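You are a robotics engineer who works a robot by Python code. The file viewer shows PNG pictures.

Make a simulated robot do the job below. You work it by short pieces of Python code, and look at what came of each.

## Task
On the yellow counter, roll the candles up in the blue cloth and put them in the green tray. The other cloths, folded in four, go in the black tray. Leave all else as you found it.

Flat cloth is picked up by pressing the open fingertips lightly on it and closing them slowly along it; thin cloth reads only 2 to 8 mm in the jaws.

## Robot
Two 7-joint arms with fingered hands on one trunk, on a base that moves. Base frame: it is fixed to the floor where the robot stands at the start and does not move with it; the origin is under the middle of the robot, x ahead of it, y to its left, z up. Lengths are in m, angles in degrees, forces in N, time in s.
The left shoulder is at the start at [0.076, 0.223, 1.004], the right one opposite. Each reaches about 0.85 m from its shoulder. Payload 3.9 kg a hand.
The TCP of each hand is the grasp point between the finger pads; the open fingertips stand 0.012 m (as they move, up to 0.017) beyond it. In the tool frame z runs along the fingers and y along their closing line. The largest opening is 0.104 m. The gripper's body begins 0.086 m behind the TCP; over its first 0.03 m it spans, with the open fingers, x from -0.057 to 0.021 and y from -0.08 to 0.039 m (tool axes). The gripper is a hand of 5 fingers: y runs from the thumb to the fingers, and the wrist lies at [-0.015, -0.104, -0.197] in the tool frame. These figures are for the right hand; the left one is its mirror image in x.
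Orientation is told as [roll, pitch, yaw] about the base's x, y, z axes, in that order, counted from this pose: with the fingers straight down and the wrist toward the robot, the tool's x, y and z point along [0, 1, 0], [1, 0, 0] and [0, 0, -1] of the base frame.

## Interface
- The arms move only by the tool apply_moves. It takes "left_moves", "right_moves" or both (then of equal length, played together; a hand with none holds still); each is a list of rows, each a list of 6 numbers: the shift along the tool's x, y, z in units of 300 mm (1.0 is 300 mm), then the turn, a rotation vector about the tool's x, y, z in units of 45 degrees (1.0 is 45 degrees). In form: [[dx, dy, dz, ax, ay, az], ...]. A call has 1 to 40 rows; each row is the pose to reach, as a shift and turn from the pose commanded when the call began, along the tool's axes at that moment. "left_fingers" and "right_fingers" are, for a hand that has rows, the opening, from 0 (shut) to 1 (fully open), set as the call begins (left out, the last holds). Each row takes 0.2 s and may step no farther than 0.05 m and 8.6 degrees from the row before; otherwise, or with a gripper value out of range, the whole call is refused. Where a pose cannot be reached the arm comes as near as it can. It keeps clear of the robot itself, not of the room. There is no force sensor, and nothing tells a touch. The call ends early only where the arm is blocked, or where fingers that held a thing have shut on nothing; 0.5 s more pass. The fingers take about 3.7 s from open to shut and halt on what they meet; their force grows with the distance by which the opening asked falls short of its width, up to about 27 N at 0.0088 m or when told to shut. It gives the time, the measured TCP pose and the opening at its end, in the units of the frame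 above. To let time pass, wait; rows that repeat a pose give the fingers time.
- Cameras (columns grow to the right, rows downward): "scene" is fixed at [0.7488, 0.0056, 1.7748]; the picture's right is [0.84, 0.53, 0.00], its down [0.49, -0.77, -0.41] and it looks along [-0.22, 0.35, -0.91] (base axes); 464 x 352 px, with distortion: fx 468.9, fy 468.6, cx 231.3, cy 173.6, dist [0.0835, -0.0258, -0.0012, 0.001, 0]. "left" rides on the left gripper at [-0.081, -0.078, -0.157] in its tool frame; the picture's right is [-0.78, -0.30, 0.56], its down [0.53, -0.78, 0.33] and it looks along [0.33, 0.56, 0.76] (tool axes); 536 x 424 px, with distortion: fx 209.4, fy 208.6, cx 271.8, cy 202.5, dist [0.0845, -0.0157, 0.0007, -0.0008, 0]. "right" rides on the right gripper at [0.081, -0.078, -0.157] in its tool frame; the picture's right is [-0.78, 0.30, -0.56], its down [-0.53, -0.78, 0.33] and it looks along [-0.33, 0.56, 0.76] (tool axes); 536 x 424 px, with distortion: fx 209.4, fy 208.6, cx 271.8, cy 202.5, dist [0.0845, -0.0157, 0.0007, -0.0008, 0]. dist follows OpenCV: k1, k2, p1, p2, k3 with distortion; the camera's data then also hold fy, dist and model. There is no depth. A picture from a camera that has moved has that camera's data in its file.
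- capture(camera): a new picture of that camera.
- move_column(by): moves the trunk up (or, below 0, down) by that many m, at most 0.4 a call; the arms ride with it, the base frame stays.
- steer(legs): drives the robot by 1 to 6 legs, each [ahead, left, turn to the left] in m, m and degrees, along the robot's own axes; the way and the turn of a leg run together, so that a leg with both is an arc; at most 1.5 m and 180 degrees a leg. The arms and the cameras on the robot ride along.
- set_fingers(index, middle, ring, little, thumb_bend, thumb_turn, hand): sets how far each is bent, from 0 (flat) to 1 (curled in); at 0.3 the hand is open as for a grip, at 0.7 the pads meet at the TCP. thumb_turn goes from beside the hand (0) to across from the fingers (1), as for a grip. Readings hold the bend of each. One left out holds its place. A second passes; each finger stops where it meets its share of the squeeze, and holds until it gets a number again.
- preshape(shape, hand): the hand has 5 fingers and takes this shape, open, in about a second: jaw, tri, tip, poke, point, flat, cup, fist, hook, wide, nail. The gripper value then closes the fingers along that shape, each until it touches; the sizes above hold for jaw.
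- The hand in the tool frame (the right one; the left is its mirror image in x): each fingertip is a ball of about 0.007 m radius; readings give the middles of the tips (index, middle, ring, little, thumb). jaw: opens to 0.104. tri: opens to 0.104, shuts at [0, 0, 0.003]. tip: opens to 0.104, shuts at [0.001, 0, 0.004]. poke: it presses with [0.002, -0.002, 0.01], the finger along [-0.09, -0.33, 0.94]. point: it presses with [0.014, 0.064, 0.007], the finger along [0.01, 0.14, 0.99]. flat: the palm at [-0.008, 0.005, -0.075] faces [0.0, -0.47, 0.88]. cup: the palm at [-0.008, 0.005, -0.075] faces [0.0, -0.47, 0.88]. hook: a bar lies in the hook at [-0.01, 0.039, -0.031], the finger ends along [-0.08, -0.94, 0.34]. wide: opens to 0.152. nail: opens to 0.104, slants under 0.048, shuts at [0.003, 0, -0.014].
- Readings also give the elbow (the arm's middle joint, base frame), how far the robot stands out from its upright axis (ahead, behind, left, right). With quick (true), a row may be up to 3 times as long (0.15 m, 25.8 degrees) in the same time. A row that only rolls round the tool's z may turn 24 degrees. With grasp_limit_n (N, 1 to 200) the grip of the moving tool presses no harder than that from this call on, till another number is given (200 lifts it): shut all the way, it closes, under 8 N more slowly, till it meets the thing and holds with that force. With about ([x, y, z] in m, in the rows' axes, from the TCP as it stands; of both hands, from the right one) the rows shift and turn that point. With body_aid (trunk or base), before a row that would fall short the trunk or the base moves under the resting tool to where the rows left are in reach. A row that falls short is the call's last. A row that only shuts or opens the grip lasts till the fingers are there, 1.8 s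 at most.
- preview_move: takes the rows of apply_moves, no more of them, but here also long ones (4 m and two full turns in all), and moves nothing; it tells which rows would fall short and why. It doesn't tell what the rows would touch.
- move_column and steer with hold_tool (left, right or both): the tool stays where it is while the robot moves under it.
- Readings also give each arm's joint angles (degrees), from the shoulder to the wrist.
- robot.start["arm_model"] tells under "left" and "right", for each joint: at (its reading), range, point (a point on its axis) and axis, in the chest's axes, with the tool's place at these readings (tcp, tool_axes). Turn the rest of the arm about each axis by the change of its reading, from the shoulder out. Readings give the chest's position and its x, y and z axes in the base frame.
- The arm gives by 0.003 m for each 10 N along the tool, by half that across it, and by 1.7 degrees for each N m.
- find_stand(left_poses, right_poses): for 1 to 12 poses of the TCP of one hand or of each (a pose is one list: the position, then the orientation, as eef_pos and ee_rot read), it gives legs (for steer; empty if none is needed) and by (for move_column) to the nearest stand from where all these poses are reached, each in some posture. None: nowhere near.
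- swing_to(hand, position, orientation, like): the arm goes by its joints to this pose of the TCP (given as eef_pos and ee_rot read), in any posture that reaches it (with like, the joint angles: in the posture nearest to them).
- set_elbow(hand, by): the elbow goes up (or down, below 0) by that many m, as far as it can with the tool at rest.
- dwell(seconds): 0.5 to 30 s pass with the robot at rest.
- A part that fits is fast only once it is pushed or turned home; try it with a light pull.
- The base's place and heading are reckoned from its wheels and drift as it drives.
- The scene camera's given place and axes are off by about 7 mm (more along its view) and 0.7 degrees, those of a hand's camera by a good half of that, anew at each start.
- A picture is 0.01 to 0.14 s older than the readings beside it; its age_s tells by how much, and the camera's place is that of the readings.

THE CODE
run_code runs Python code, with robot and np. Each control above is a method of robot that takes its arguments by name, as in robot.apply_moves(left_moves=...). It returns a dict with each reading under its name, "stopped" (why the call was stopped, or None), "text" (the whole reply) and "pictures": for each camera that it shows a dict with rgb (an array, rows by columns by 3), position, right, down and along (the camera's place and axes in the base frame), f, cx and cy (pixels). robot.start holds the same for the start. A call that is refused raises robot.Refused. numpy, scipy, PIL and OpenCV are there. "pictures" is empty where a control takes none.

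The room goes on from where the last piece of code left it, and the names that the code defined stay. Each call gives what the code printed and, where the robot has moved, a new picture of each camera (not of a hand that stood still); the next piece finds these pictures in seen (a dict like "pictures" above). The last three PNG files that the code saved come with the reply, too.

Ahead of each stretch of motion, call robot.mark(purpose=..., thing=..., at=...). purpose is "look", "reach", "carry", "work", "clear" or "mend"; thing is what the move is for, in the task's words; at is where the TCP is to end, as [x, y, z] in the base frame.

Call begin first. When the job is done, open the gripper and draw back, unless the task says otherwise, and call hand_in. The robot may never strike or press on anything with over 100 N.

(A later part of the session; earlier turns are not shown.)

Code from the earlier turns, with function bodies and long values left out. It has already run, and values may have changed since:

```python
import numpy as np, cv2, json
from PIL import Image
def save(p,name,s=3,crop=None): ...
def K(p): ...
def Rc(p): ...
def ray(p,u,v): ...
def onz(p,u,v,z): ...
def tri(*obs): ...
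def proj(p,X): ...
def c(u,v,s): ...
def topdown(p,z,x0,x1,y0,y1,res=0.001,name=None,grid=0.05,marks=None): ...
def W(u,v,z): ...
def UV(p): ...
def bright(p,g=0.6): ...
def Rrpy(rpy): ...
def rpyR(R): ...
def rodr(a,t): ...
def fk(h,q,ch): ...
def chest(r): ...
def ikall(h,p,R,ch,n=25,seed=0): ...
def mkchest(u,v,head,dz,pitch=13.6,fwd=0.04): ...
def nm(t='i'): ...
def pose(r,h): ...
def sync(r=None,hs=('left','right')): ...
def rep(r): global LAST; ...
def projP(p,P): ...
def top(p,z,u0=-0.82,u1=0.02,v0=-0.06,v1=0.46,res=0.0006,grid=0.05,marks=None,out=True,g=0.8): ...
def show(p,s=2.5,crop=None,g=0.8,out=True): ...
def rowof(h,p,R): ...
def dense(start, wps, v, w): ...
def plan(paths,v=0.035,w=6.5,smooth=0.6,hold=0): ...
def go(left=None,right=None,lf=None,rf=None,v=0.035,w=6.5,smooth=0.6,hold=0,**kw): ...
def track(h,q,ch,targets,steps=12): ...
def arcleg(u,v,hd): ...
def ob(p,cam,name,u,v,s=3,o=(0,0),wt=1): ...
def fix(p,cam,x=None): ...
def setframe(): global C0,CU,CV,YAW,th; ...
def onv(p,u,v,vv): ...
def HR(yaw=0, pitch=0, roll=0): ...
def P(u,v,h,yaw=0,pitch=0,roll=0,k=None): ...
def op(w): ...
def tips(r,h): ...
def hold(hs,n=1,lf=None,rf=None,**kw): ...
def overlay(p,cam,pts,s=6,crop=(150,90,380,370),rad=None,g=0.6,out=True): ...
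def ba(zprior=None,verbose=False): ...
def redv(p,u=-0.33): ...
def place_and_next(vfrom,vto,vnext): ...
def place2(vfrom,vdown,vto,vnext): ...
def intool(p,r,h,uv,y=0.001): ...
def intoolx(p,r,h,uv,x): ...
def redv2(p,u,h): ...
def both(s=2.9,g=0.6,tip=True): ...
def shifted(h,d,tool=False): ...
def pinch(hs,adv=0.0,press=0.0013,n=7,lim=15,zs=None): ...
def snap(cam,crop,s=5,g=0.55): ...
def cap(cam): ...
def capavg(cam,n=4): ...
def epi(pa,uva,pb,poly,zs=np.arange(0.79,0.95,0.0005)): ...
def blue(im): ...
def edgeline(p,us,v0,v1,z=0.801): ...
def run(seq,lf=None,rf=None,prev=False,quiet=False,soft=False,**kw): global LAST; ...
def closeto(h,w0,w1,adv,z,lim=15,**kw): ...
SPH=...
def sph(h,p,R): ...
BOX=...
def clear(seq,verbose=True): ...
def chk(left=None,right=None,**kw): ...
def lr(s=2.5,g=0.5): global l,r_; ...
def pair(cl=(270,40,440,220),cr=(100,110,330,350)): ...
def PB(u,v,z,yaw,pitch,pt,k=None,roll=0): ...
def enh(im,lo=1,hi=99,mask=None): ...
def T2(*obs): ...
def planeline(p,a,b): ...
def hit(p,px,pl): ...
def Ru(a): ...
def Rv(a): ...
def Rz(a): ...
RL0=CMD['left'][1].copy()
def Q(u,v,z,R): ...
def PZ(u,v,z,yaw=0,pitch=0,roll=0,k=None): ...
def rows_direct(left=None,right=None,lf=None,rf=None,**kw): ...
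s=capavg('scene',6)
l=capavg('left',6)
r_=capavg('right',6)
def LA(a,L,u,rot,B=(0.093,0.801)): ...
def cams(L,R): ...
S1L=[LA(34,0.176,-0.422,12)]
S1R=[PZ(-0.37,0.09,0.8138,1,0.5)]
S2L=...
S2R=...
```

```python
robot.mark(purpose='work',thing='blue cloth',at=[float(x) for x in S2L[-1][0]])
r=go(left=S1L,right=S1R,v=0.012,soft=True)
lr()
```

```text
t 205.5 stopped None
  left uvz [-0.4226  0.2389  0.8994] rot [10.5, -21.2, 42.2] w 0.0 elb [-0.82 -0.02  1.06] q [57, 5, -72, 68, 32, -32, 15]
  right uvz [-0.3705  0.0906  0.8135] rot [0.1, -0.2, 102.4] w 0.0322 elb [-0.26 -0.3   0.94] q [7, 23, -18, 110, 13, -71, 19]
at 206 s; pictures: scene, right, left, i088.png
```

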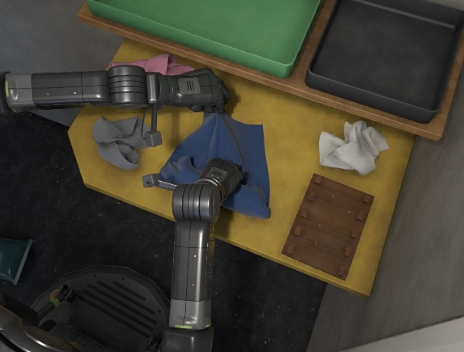

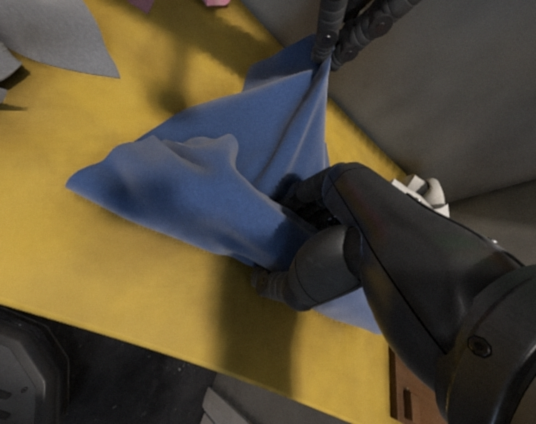

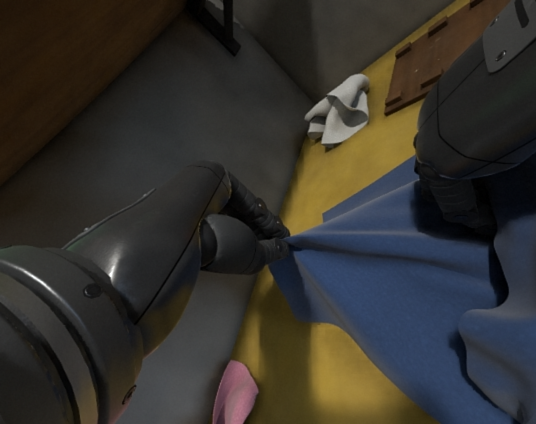

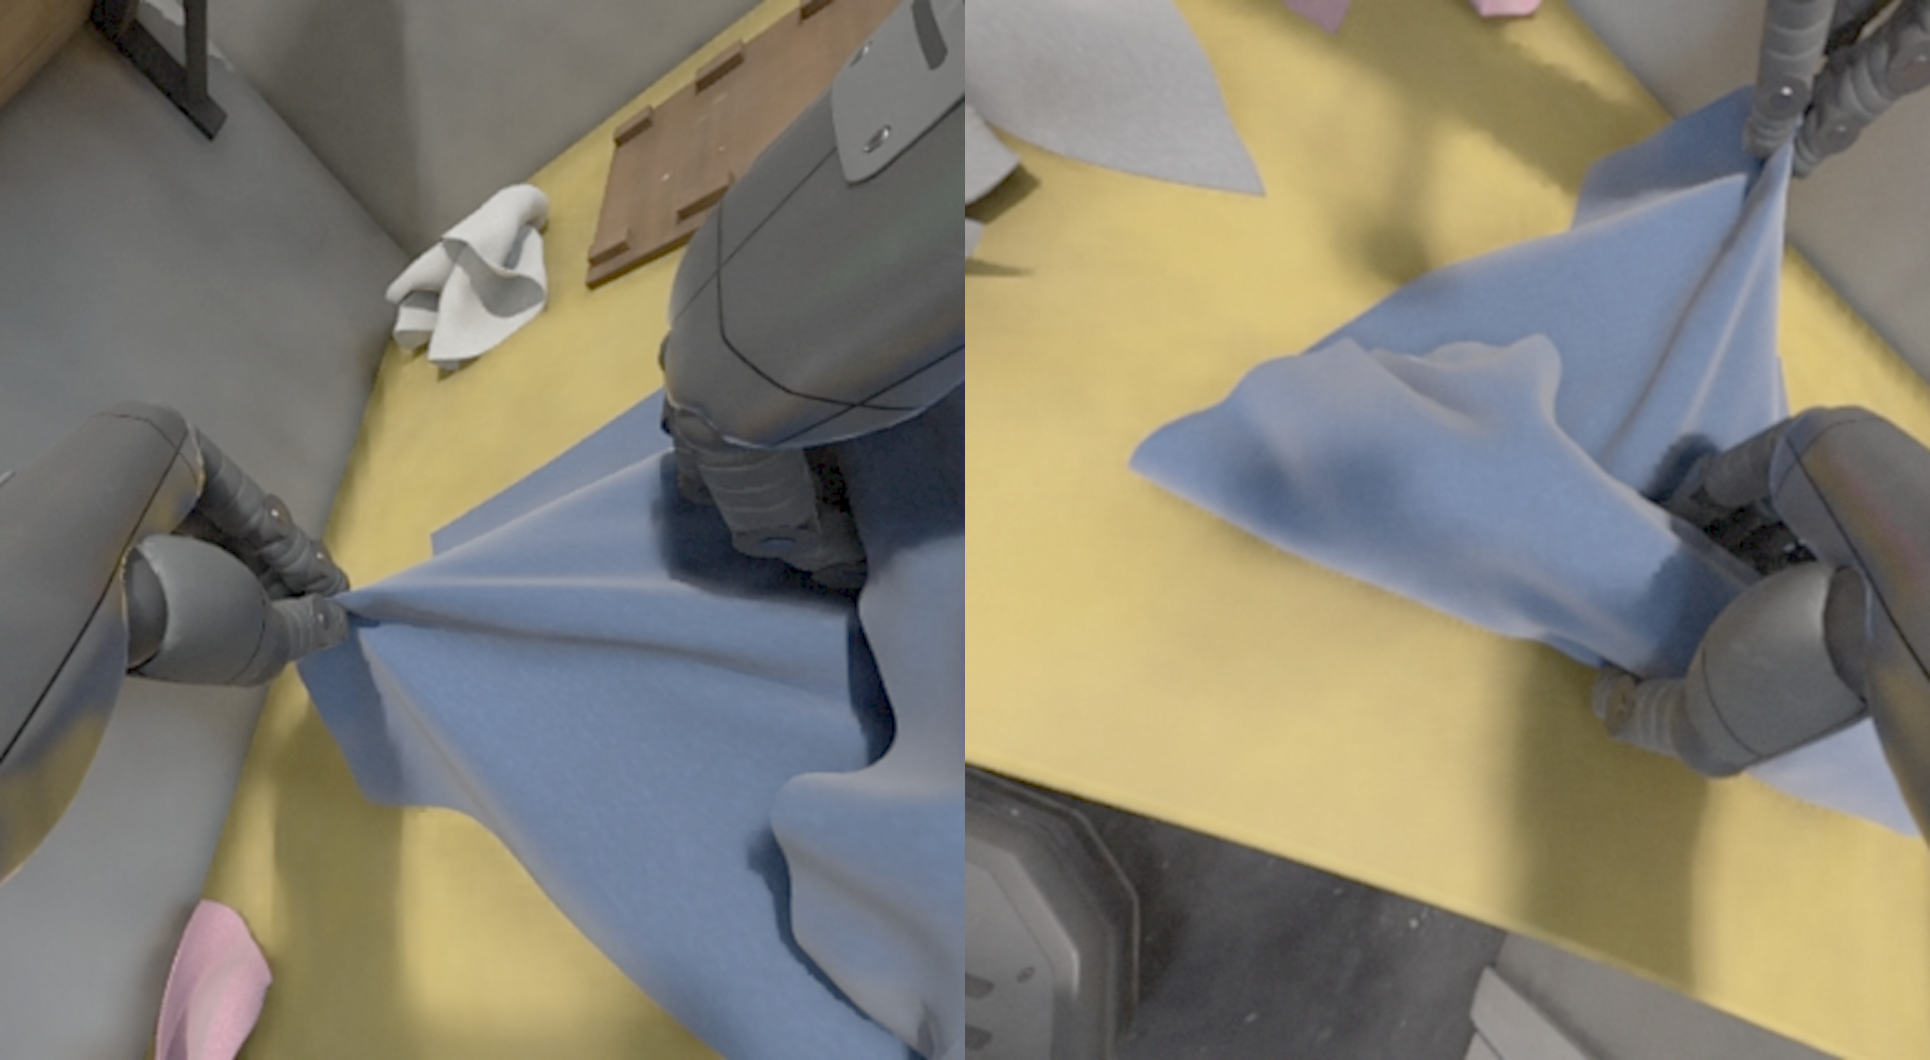

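```python
print(UV(PB(-0.37,0.062,0.8103,1,0.5,[0,-0.028,0.003])[0]))
pit=[1,3,7,12,18,25,32,37,40]
S2R=[PB(-0.37,0.0615-0.0003*min(i,5),0.8105+0.0002*i,1,p_,[0,-min(0.042,0.028+0.0028*(i+1)),0.003]) for i,p_ in enumerate(pit)]
S2L=[LA(a,0.1755,-0.422,ro) for a,ro in [(34,12),(34.3,12),(35,12),(36.5,12),(38.5,13),(41,14),(43,15),(44.5,15.5),(45,16)]]
clear({'left':S2L,'right':S2R})
run({'left':S2L,'right':S2R},prev=True)
for a,b in zip(S2L,S2R): print(cams(a,b),np.round(UV(b[0]),4))
```

```text
[-0.3705  0.09    0.8135]
clear {('left', 'shelf'): (0.017, 3, 0), ('right', 'counter'): (0.031, 0, 7), 'hands': (0.023, 0, (5, 5))}
9 rows every row is in reach
left 
(array([-0.479,  0.07 ,  1.007]), array([-0.455,  0.002,  0.981]), np.float64(0.077)) [-0.3705  0.0922  0.814 ]
(array([-0.479,  0.07 ,  1.007]), array([-0.455, -0.002,  0.979]), np.float64(0.081)) [-0.3706  0.0946  0.8155]
(array([-0.479,  0.069,  1.009]), array([-0.455, -0.011,  0.975]), np.float64(0.09)) [-0.3706  0.0967  0.8183]
(array([-0.479,  0.066,  1.013]), array([-0.455, -0.022,  0.969]), np.float64(0.102)) [-0.3707  0.0983  0.8222]
(array([-0.479,  0.06 ,  1.015]), array([-0.454, -0.036,  0.96 ]), np.float64(0.113)) [-0.3707  0.0993  0.8271]
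(array([-0.479,  0.054,  1.018]), array([-0.454, -0.054,  0.948]), np.float64(0.13)) [-0.3706  0.0968  0.832 ]
(array([-0.479,  0.048,  1.019]), array([-0.454, -0.069,  0.933]), np.float64(0.147)) [-0.3706  0.094   0.8365]
(array([-0.479,  0.044,  1.021]), array([-0.454, -0.08 ,  0.922]), np.float64(0.16)) [-0.3706  0.0917  0.8396]
(array([-0.479,  0.042,  1.021]), array([-0.453, -0.085,  0.915]), np.float64(0.167)) [-0.3705  0.0902  0.8414]
at 206 s; pictures: scene
```

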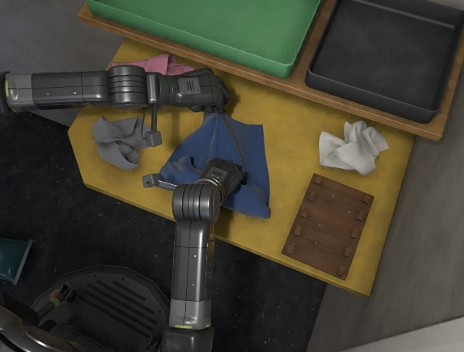

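```python
robot.mark(purpose='work',thing='blue cloth',at=[float(x) for x in S2R[-1][0]])
r=run({'left':S2L,'right':S2R},rf=op(0.07),soft=True)
print([np.round(UV(t),4) for t in tips(r,'right')])
s=capavg('scene',4); show(s,9,crop=(140,90,290,230),g=0.6)
lr()
```

```text
t 208.1 stopped None
  left uvz [-0.4231  0.2161  0.9254] rot [14.3, -23.5, 40.7] w 0.0 elb [-0.83 -0.02  1.06] q [55, 8, -71, 78, 21, -38, 21]
  right uvz [-0.3715  0.0907  0.8412] rot [0.1, -39.9, 102.4] w 0.0707 elb [-0.32 -0.42  0.93] q [-16, 15, -8, 112, -11, -17, 24]
[array([-0.378 ,  0.1256,  0.8651]), array([-0.3617,  0.1255,  0.8651]), array([-0.3449,  0.1245,  0.8692]), array([-0.3294,  0.1163,  0.8793]), array([-0.3709,  0.0589,  0.8116])]
at 208 s; pictures: scene, right, left, im089.png, i090.png
```

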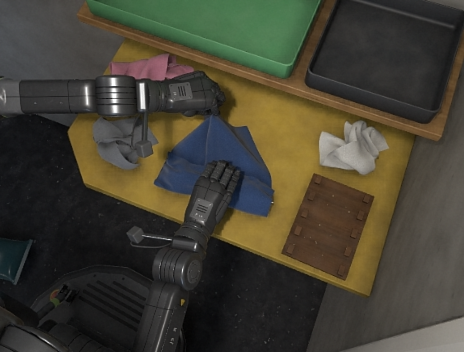

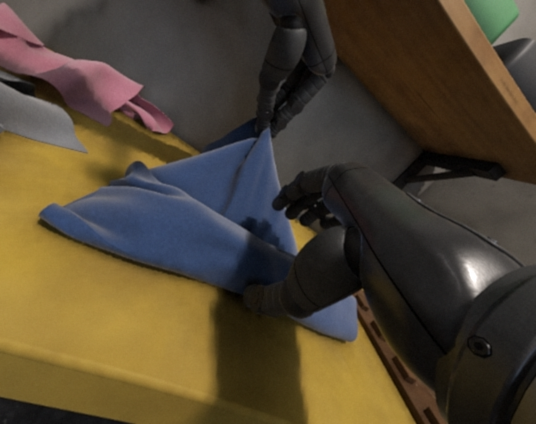

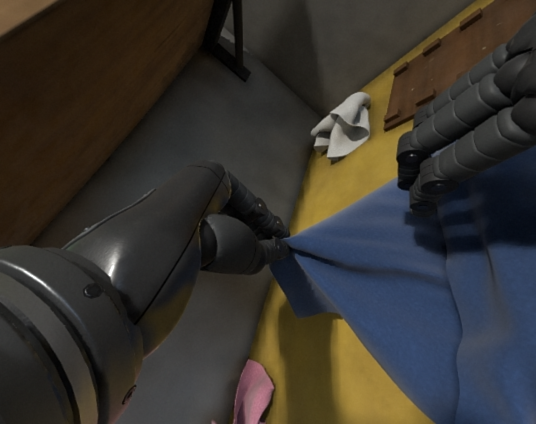

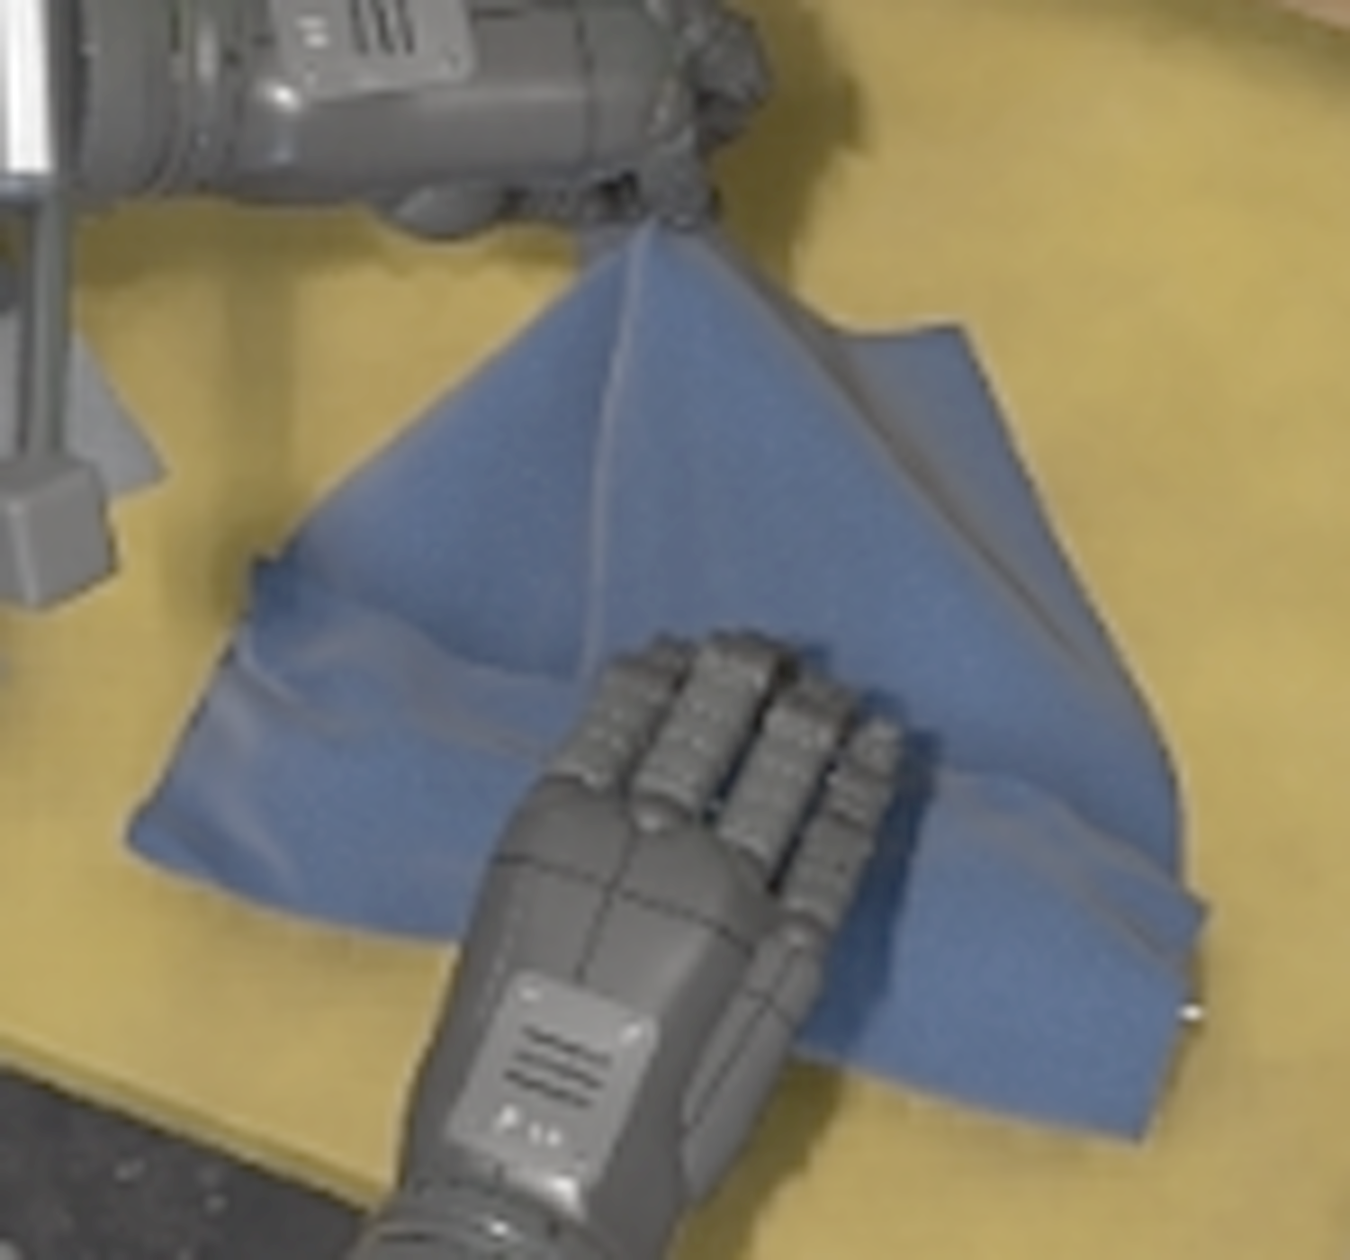

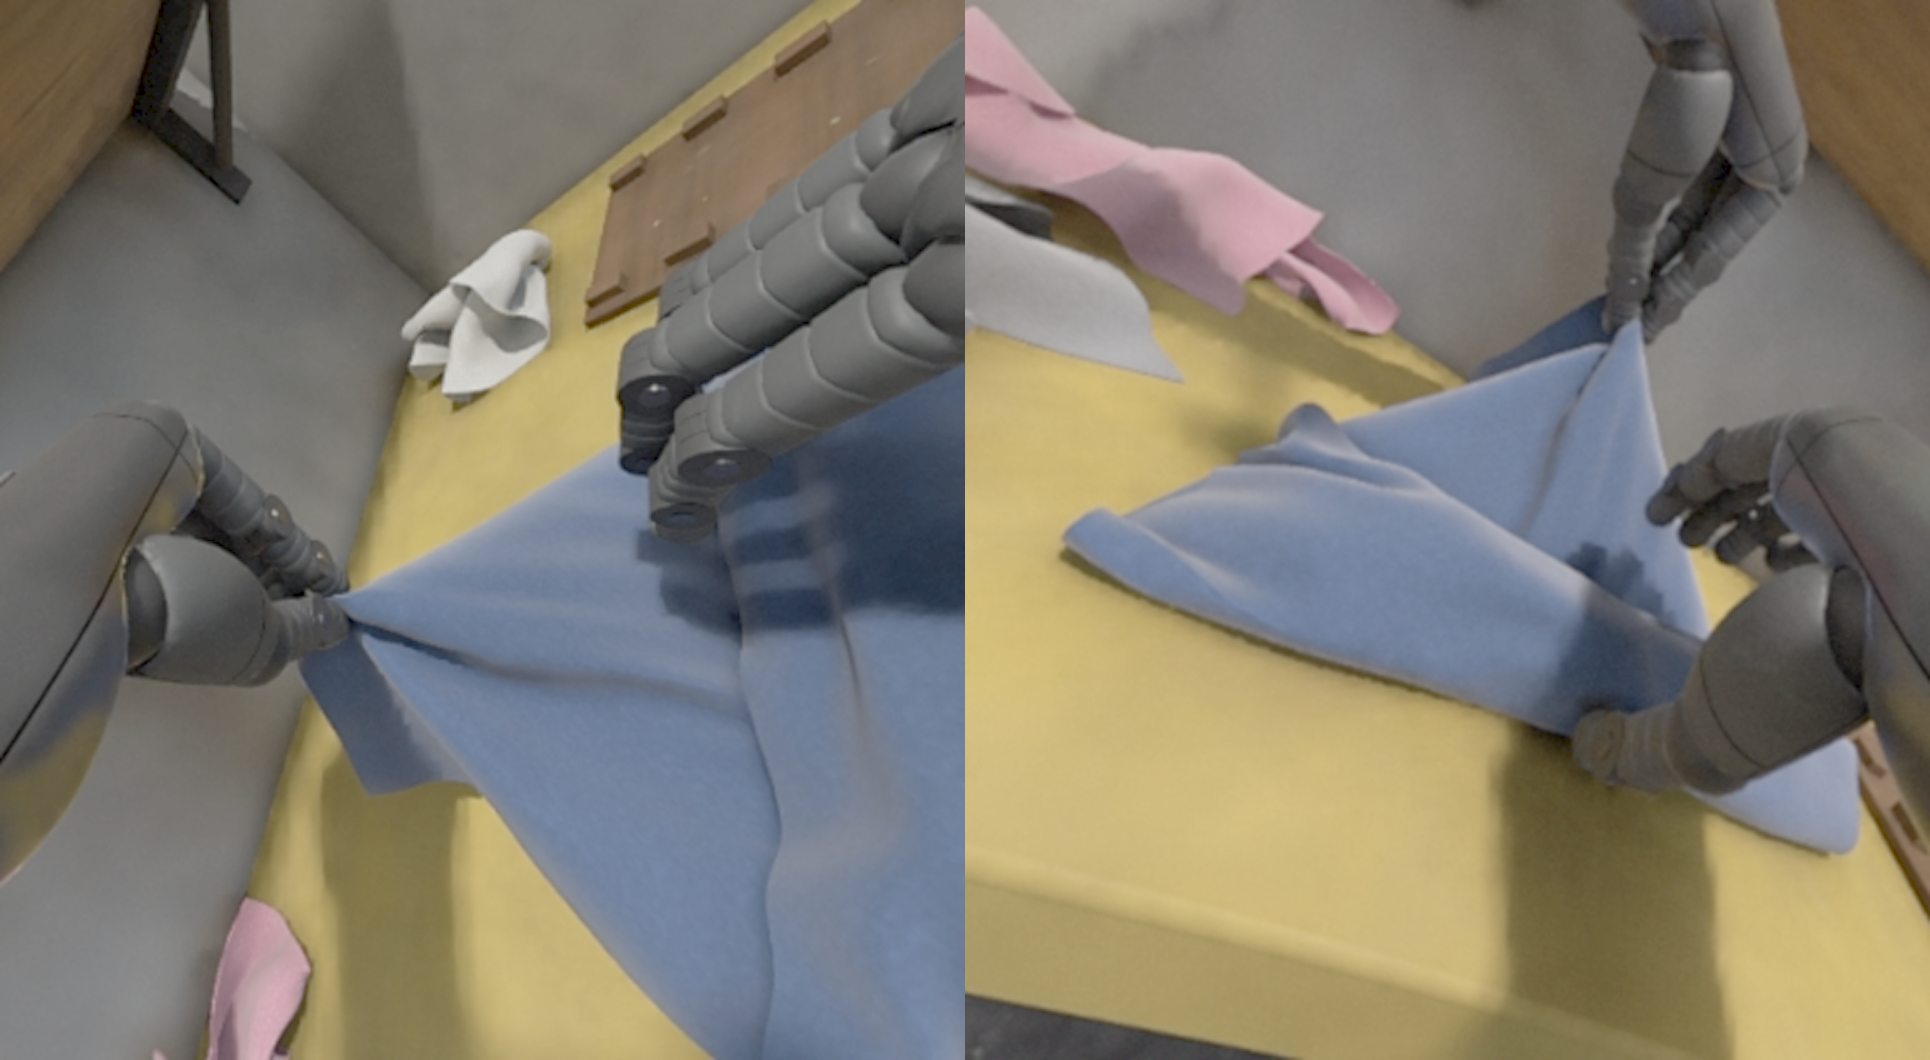

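```python
s=capavg('scene',6); l=capavg('left',6); r_=capavg('right',6)
top(s,0.825,u0=-0.56,u1=-0.2,v0=0.0,v1=0.26,res=0.00025,grid=0.02,g=0.6)
top(l,0.825,u0=-0.56,u1=-0.2,v0=0.0,v1=0.26,res=0.00025,grid=0.02,g=0.6)
def onu(p,x,y,u):
    o,d=ray(p,x,y); o=UV(o); d2=UV(np.array(p['position'])+d)-UV(np.array(p['position']))
    t=(u-o[0])/d2[0]; return np.round(o+t*d2,4)
def grid_over(p,lines,s=5,crop=None,g=0.55):
    im=(255*(p['rgb']/255.)**g).astype(np.uint8)
    x0,y0,x1,y1=crop if crop else (0,0,im.shape[1],im.shape[0])
    im=cv2.resize(im[y0:y1,x0:x1],None,fx=s,fy=s,interpolation=cv2.INTER_CUBIC).copy()
    for pts,col,lab in lines:
        px=[]
        for q in pts:
            a=proj(p,np.array(W(*q))); px.append(((a[0]-x0+0.5)*s,(a[1]-y0+0.5)*s))
        px=np.array(px).astype(np.int32)
        if len(px)>1: cv2.polylines(im,[px],False,col,1,cv2.LINE_AA)
        else: cv2.circle(im,tuple(int(x) for x in px[0]),4,col,1,cv2.LINE_AA)
        if lab: cv2.putText(im,lab,(int(px[0][0])+4,int(px[0][1])-4),cv2.FONT_HERSHEY_SIMPLEX,0.45,col,1,cv2.LINE_AA)
    Image.fromarray(im).save(nm()); return im
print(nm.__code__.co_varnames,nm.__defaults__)
print(UV(r_['position']),UV(l['position']))
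lines=[([(u_,0.10,z_) for u_ in np.linspace(-0.48,-0.34,8)],(255,0,0),'v.10 z%.3f'%z_) for z_ in (0.825,0.835,0.845)]+[([(u_,v_,0.805) for u_ in np.linspace(-0.48,-0.34,8)],(0,160,0),'v%.2f'%v_) for v_ in (0.05,0.06,0.07)]
_=grid_over(r_,lines,5,(20,110,380,360))
```

```text
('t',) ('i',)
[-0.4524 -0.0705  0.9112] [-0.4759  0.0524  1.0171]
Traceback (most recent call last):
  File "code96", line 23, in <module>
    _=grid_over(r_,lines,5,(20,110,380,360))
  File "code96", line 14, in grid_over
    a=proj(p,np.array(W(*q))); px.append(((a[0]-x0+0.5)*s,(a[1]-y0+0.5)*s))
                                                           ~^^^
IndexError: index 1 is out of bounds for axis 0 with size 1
at 208 s; pictures: top091.png, top092.png
```

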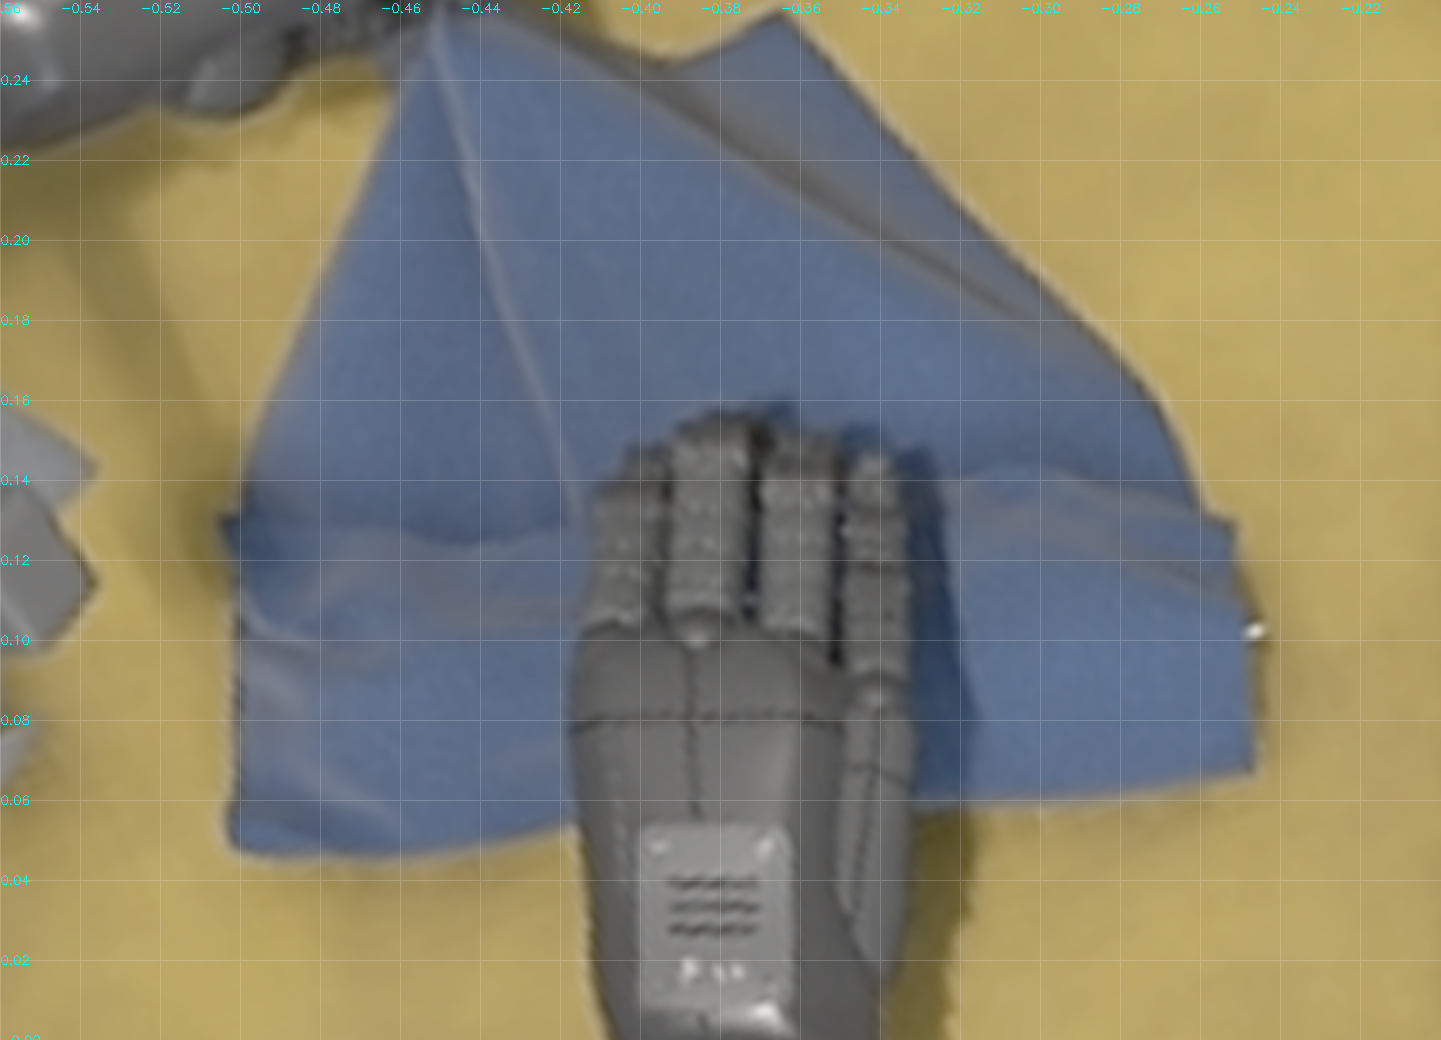

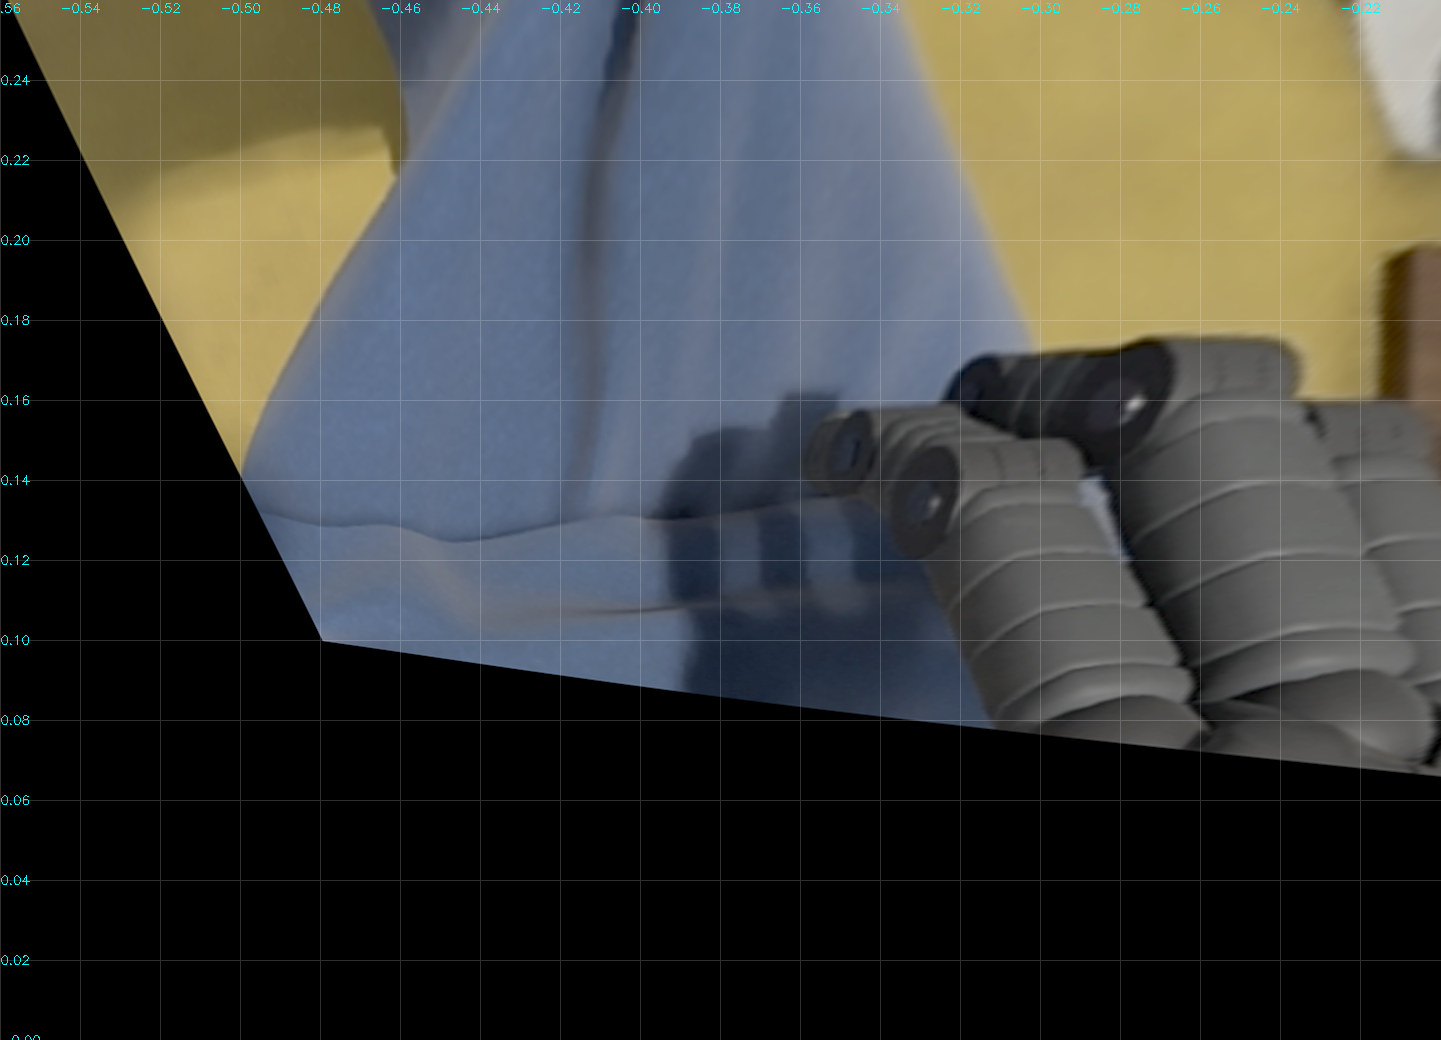

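```python
def grid_over(p,lines,s=5,crop=None,g=0.55):
    im=(255*(p['rgb']/255.)**g).astype(np.uint8)
    x0,y0,x1,y1=crop if crop else (0,0,im.shape[1],im.shape[0])
    im=cv2.resize(im[y0:y1,x0:x1],None,fx=s,fy=s,interpolation=cv2.INTER_CUBIC).copy()
    for pts,col,lab in lines:
        px=[]
        for q in pts:
            a=np.ravel(proj(p,np.array(W(*q)))); px.append(((a[0]-x0+0.5)*s,(a[1]-y0+0.5)*s))
        px=np.array(px).astype(np.int32)
        if len(px)>1: cv2.polylines(im,[px],False,col,1,cv2.LINE_AA)
        else: cv2.circle(im,tuple(int(x) for x in px[0]),4,col,1,cv2.LINE_AA)
        if lab: cv2.putText(im,lab,(int(px[0][0])+4,int(px[0][1])-4),cv2.FONT_HERSHEY_SIMPLEX,0.45,col,1,cv2.LINE_AA)
    n_=nm(); 
    Image.fromarray(im).save(n_ if n_.endswith('.png') else n_+'.png'); return im
_=grid_over(r_,lines,5,(20,110,380,360))
show(l,6,crop=(380,130,536,424),g=0.5)
```

```text
at 208 s; pictures: i093.png, im094.png
```

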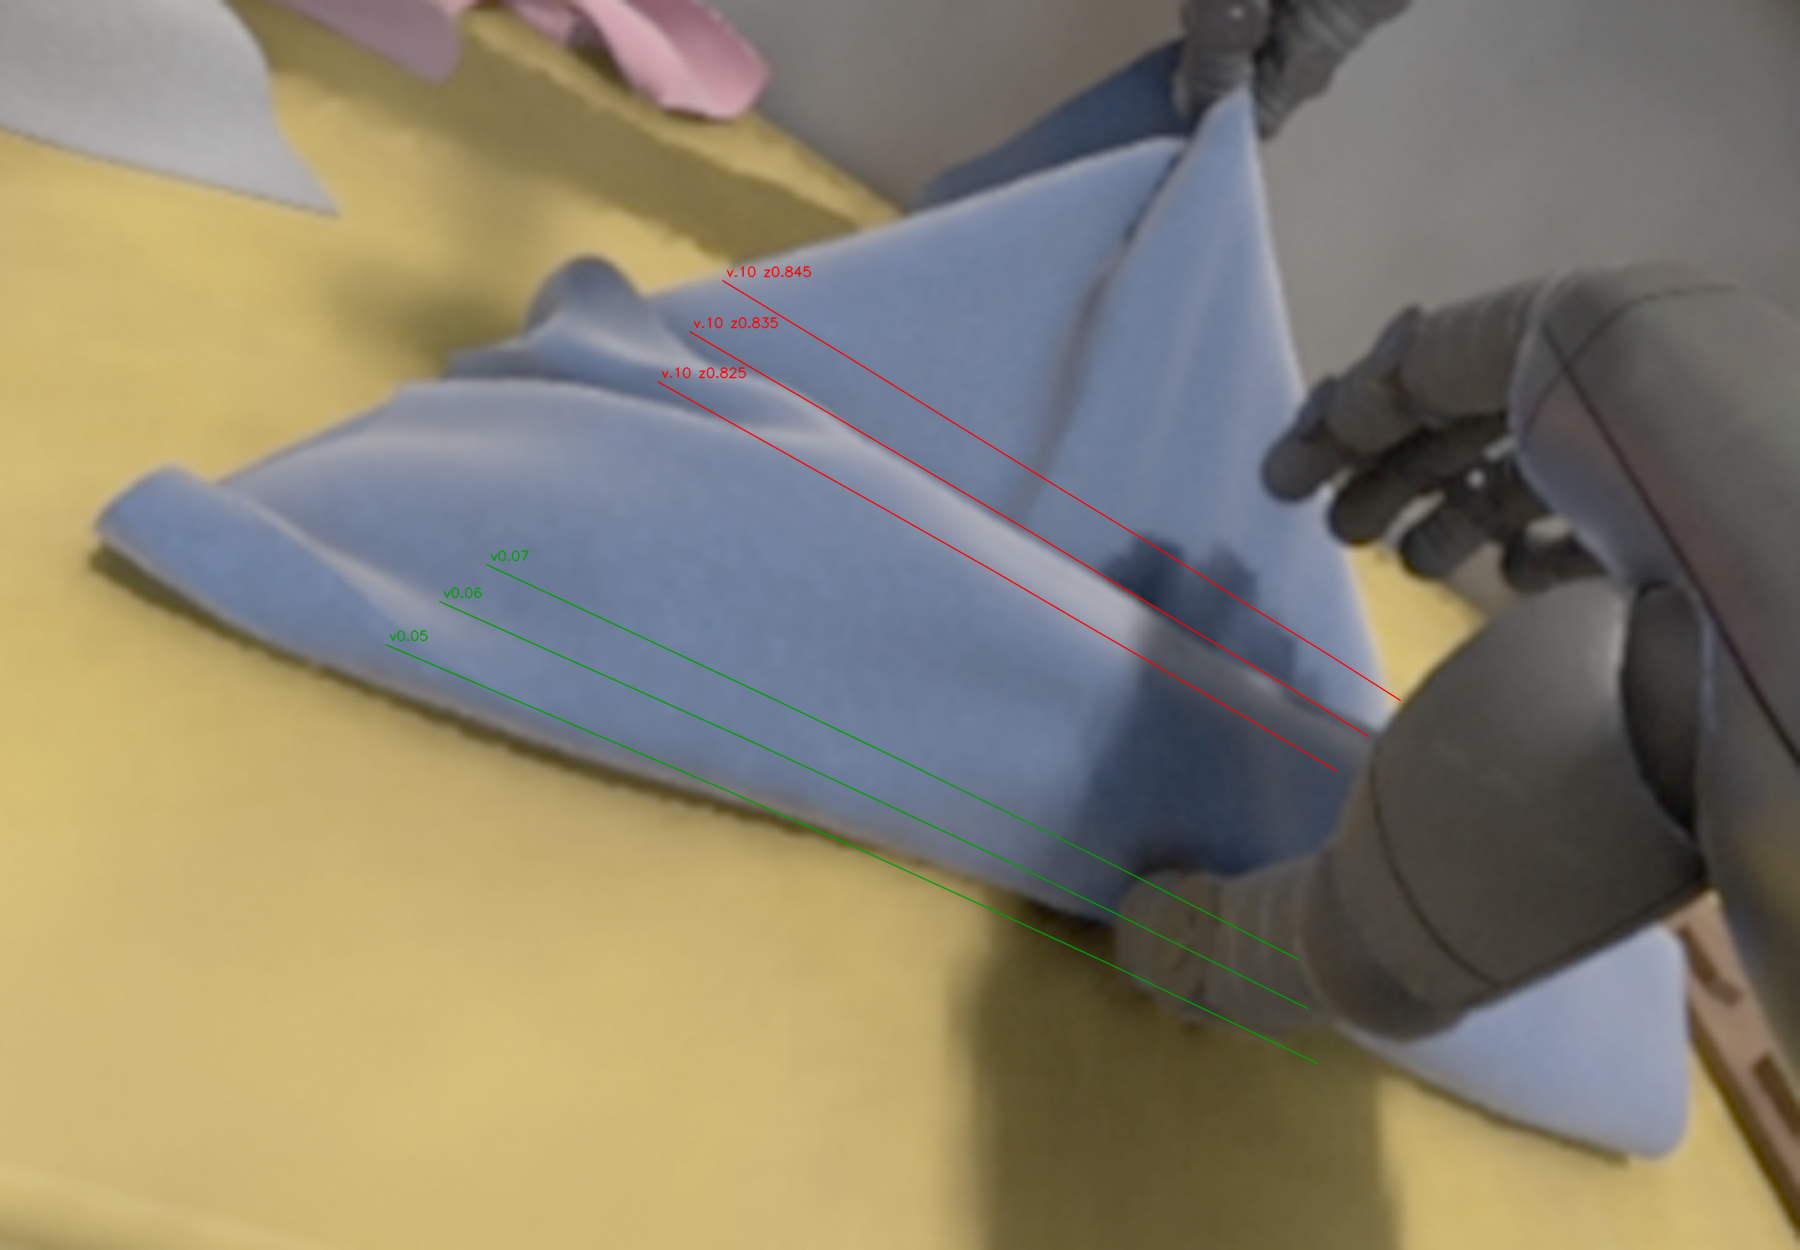

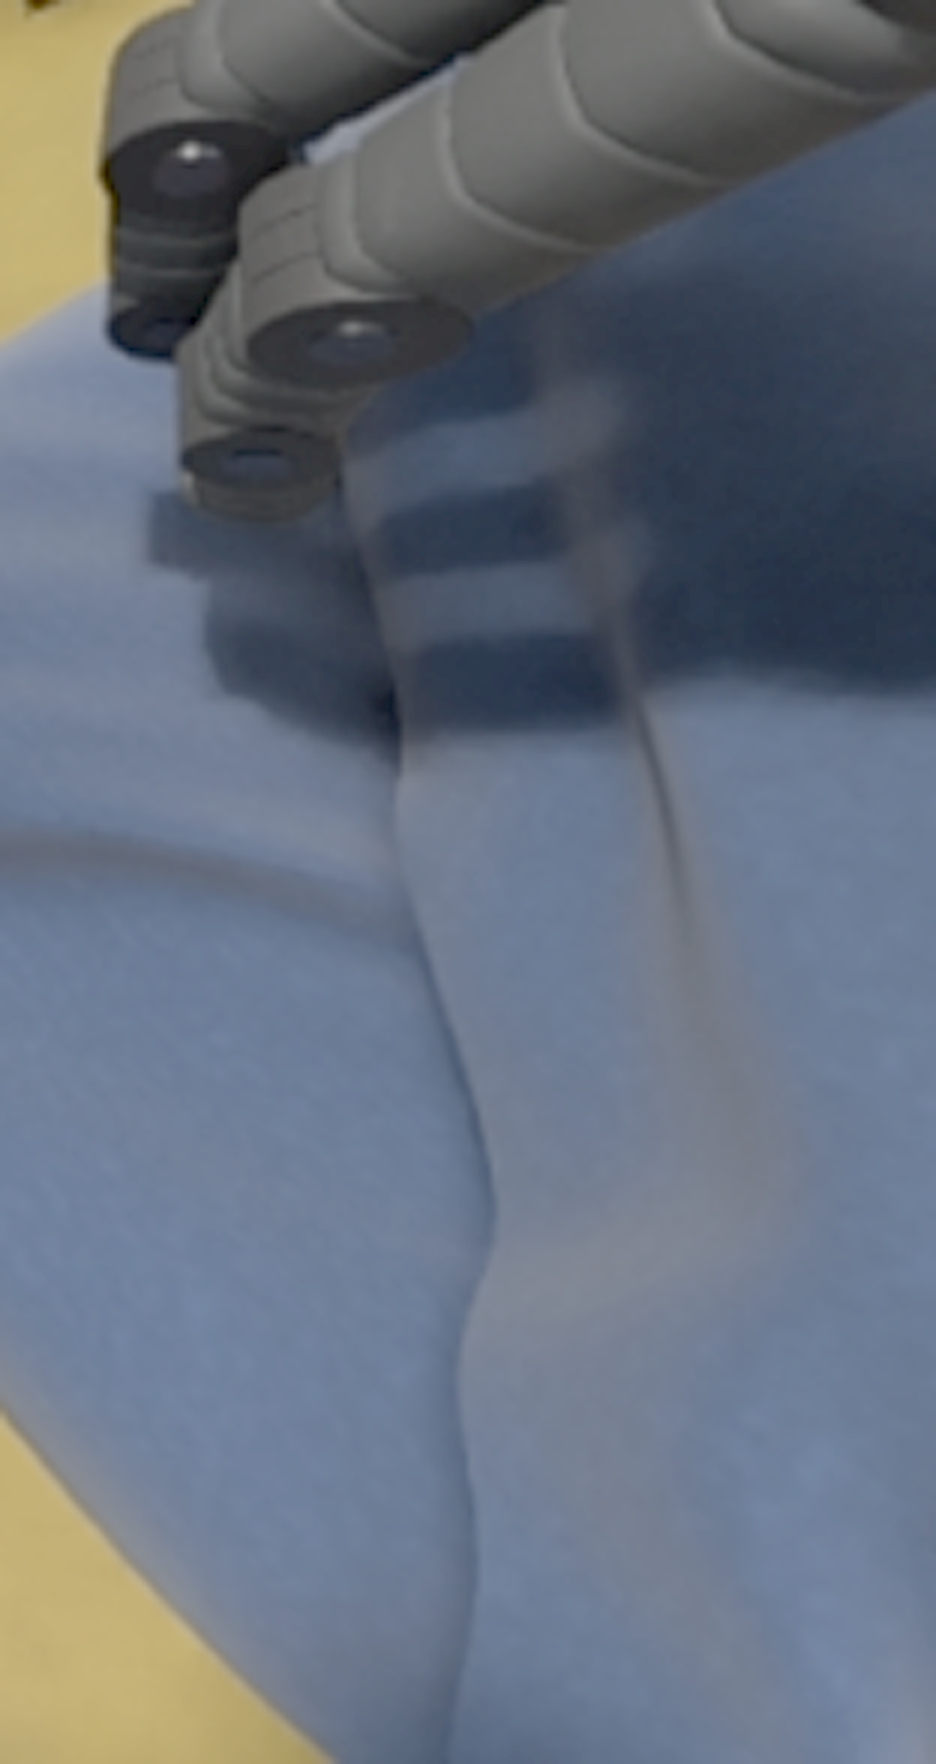

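```python
TH=[0,-0.042,0.003]
tp=[(0.059,0.8116,0),(0.065,0.8155,0.002),(0.074,0.822,0.007),(0.088,0.8275,0.015),(0.105,0.832,0.025),(0.125,0.835,0.035),(0.148,0.8355,0.047)]
tp=np.array(tp); sarc=np.r_[0,np.cumsum(np.hypot(np.diff(tp[:,0]),np.diff(tp[:,1])))]
n=12; ff=(1-np.cos(np.linspace(0,np.pi,n+1)))/2*0.5+np.linspace(0,1,n+1)*0.5
SR=[];SL=[]
for f_ in ff[1:]:
    v_,z_,d_=[np.interp(f_*sarc[-1],sarc,tp[:,j]) for j in range(3)]
    SR.append(PB(-0.37,v_,z_,1,40+6*f_,TH))
    a=45-12*f_
    SL.append(LA(a,0.1755-d_,-0.422-0.004*f_,16+4*f_,B=(0.093+d_,0.801)))
clear({'left':SL,'right':SR}); run({'left':SL,'right':SR},prev=True)
print(UV(SL[-1][0]),UV(SR[-1][0]),UV(SR[-1][0]+SR[-1][1]@np.array([0.006,0.042,0.003])))
```

```text
clear {('left', 'shelf'): (0.031, 0, 0), ('right', 'counter'): (0.033, 0, 9), 'hands': (0.031, 11, (5, 5))}
12 rows every row is in reach
left 
[-0.426   0.2478  0.871 ] [-0.3705  0.175   0.8678] [-0.377   0.2062  0.8959]
at 208 s; pictures: scene
```

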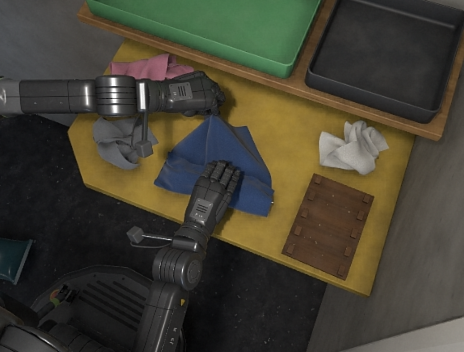

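```python
robot.mark(purpose='work',thing='blue cloth',at=[float(x) for x in SR[-1][0]])
r=run({'left':SL,'right':SR},soft=True)
print([np.round(UV(t),4) for t in tips(r,'right')])
s=capavg('scene',4); show(s,9,crop=(140,90,290,230),g=0.6)
lr()
```

```text
t 211.0 stopped None
  left uvz [-0.4265  0.2473  0.8715] rot [18.0, -25.4, 39.2] w 0.0 elb [-0.82 -0.04  1.04] q [51, 4, -71, 65, 16, -25, 19]
  right uvz [-0.3715  0.1751  0.8676] rot [0.1, -45.6, 102.4] w 0.0707 elb [-0.32 -0.34  0.92] q [-3, 13, -10, 101, -11, -14, 23]
[array([-0.378 ,  0.2074,  0.8949]), array([-0.3617,  0.2073,  0.8948]), array([-0.3449,  0.206 ,  0.8988]), array([-0.3293,  0.1968,  0.908 ]), array([-0.371 ,  0.1463,  0.835 ])]
at 212 s; pictures: scene, right, left, im095.png, i096.png
```

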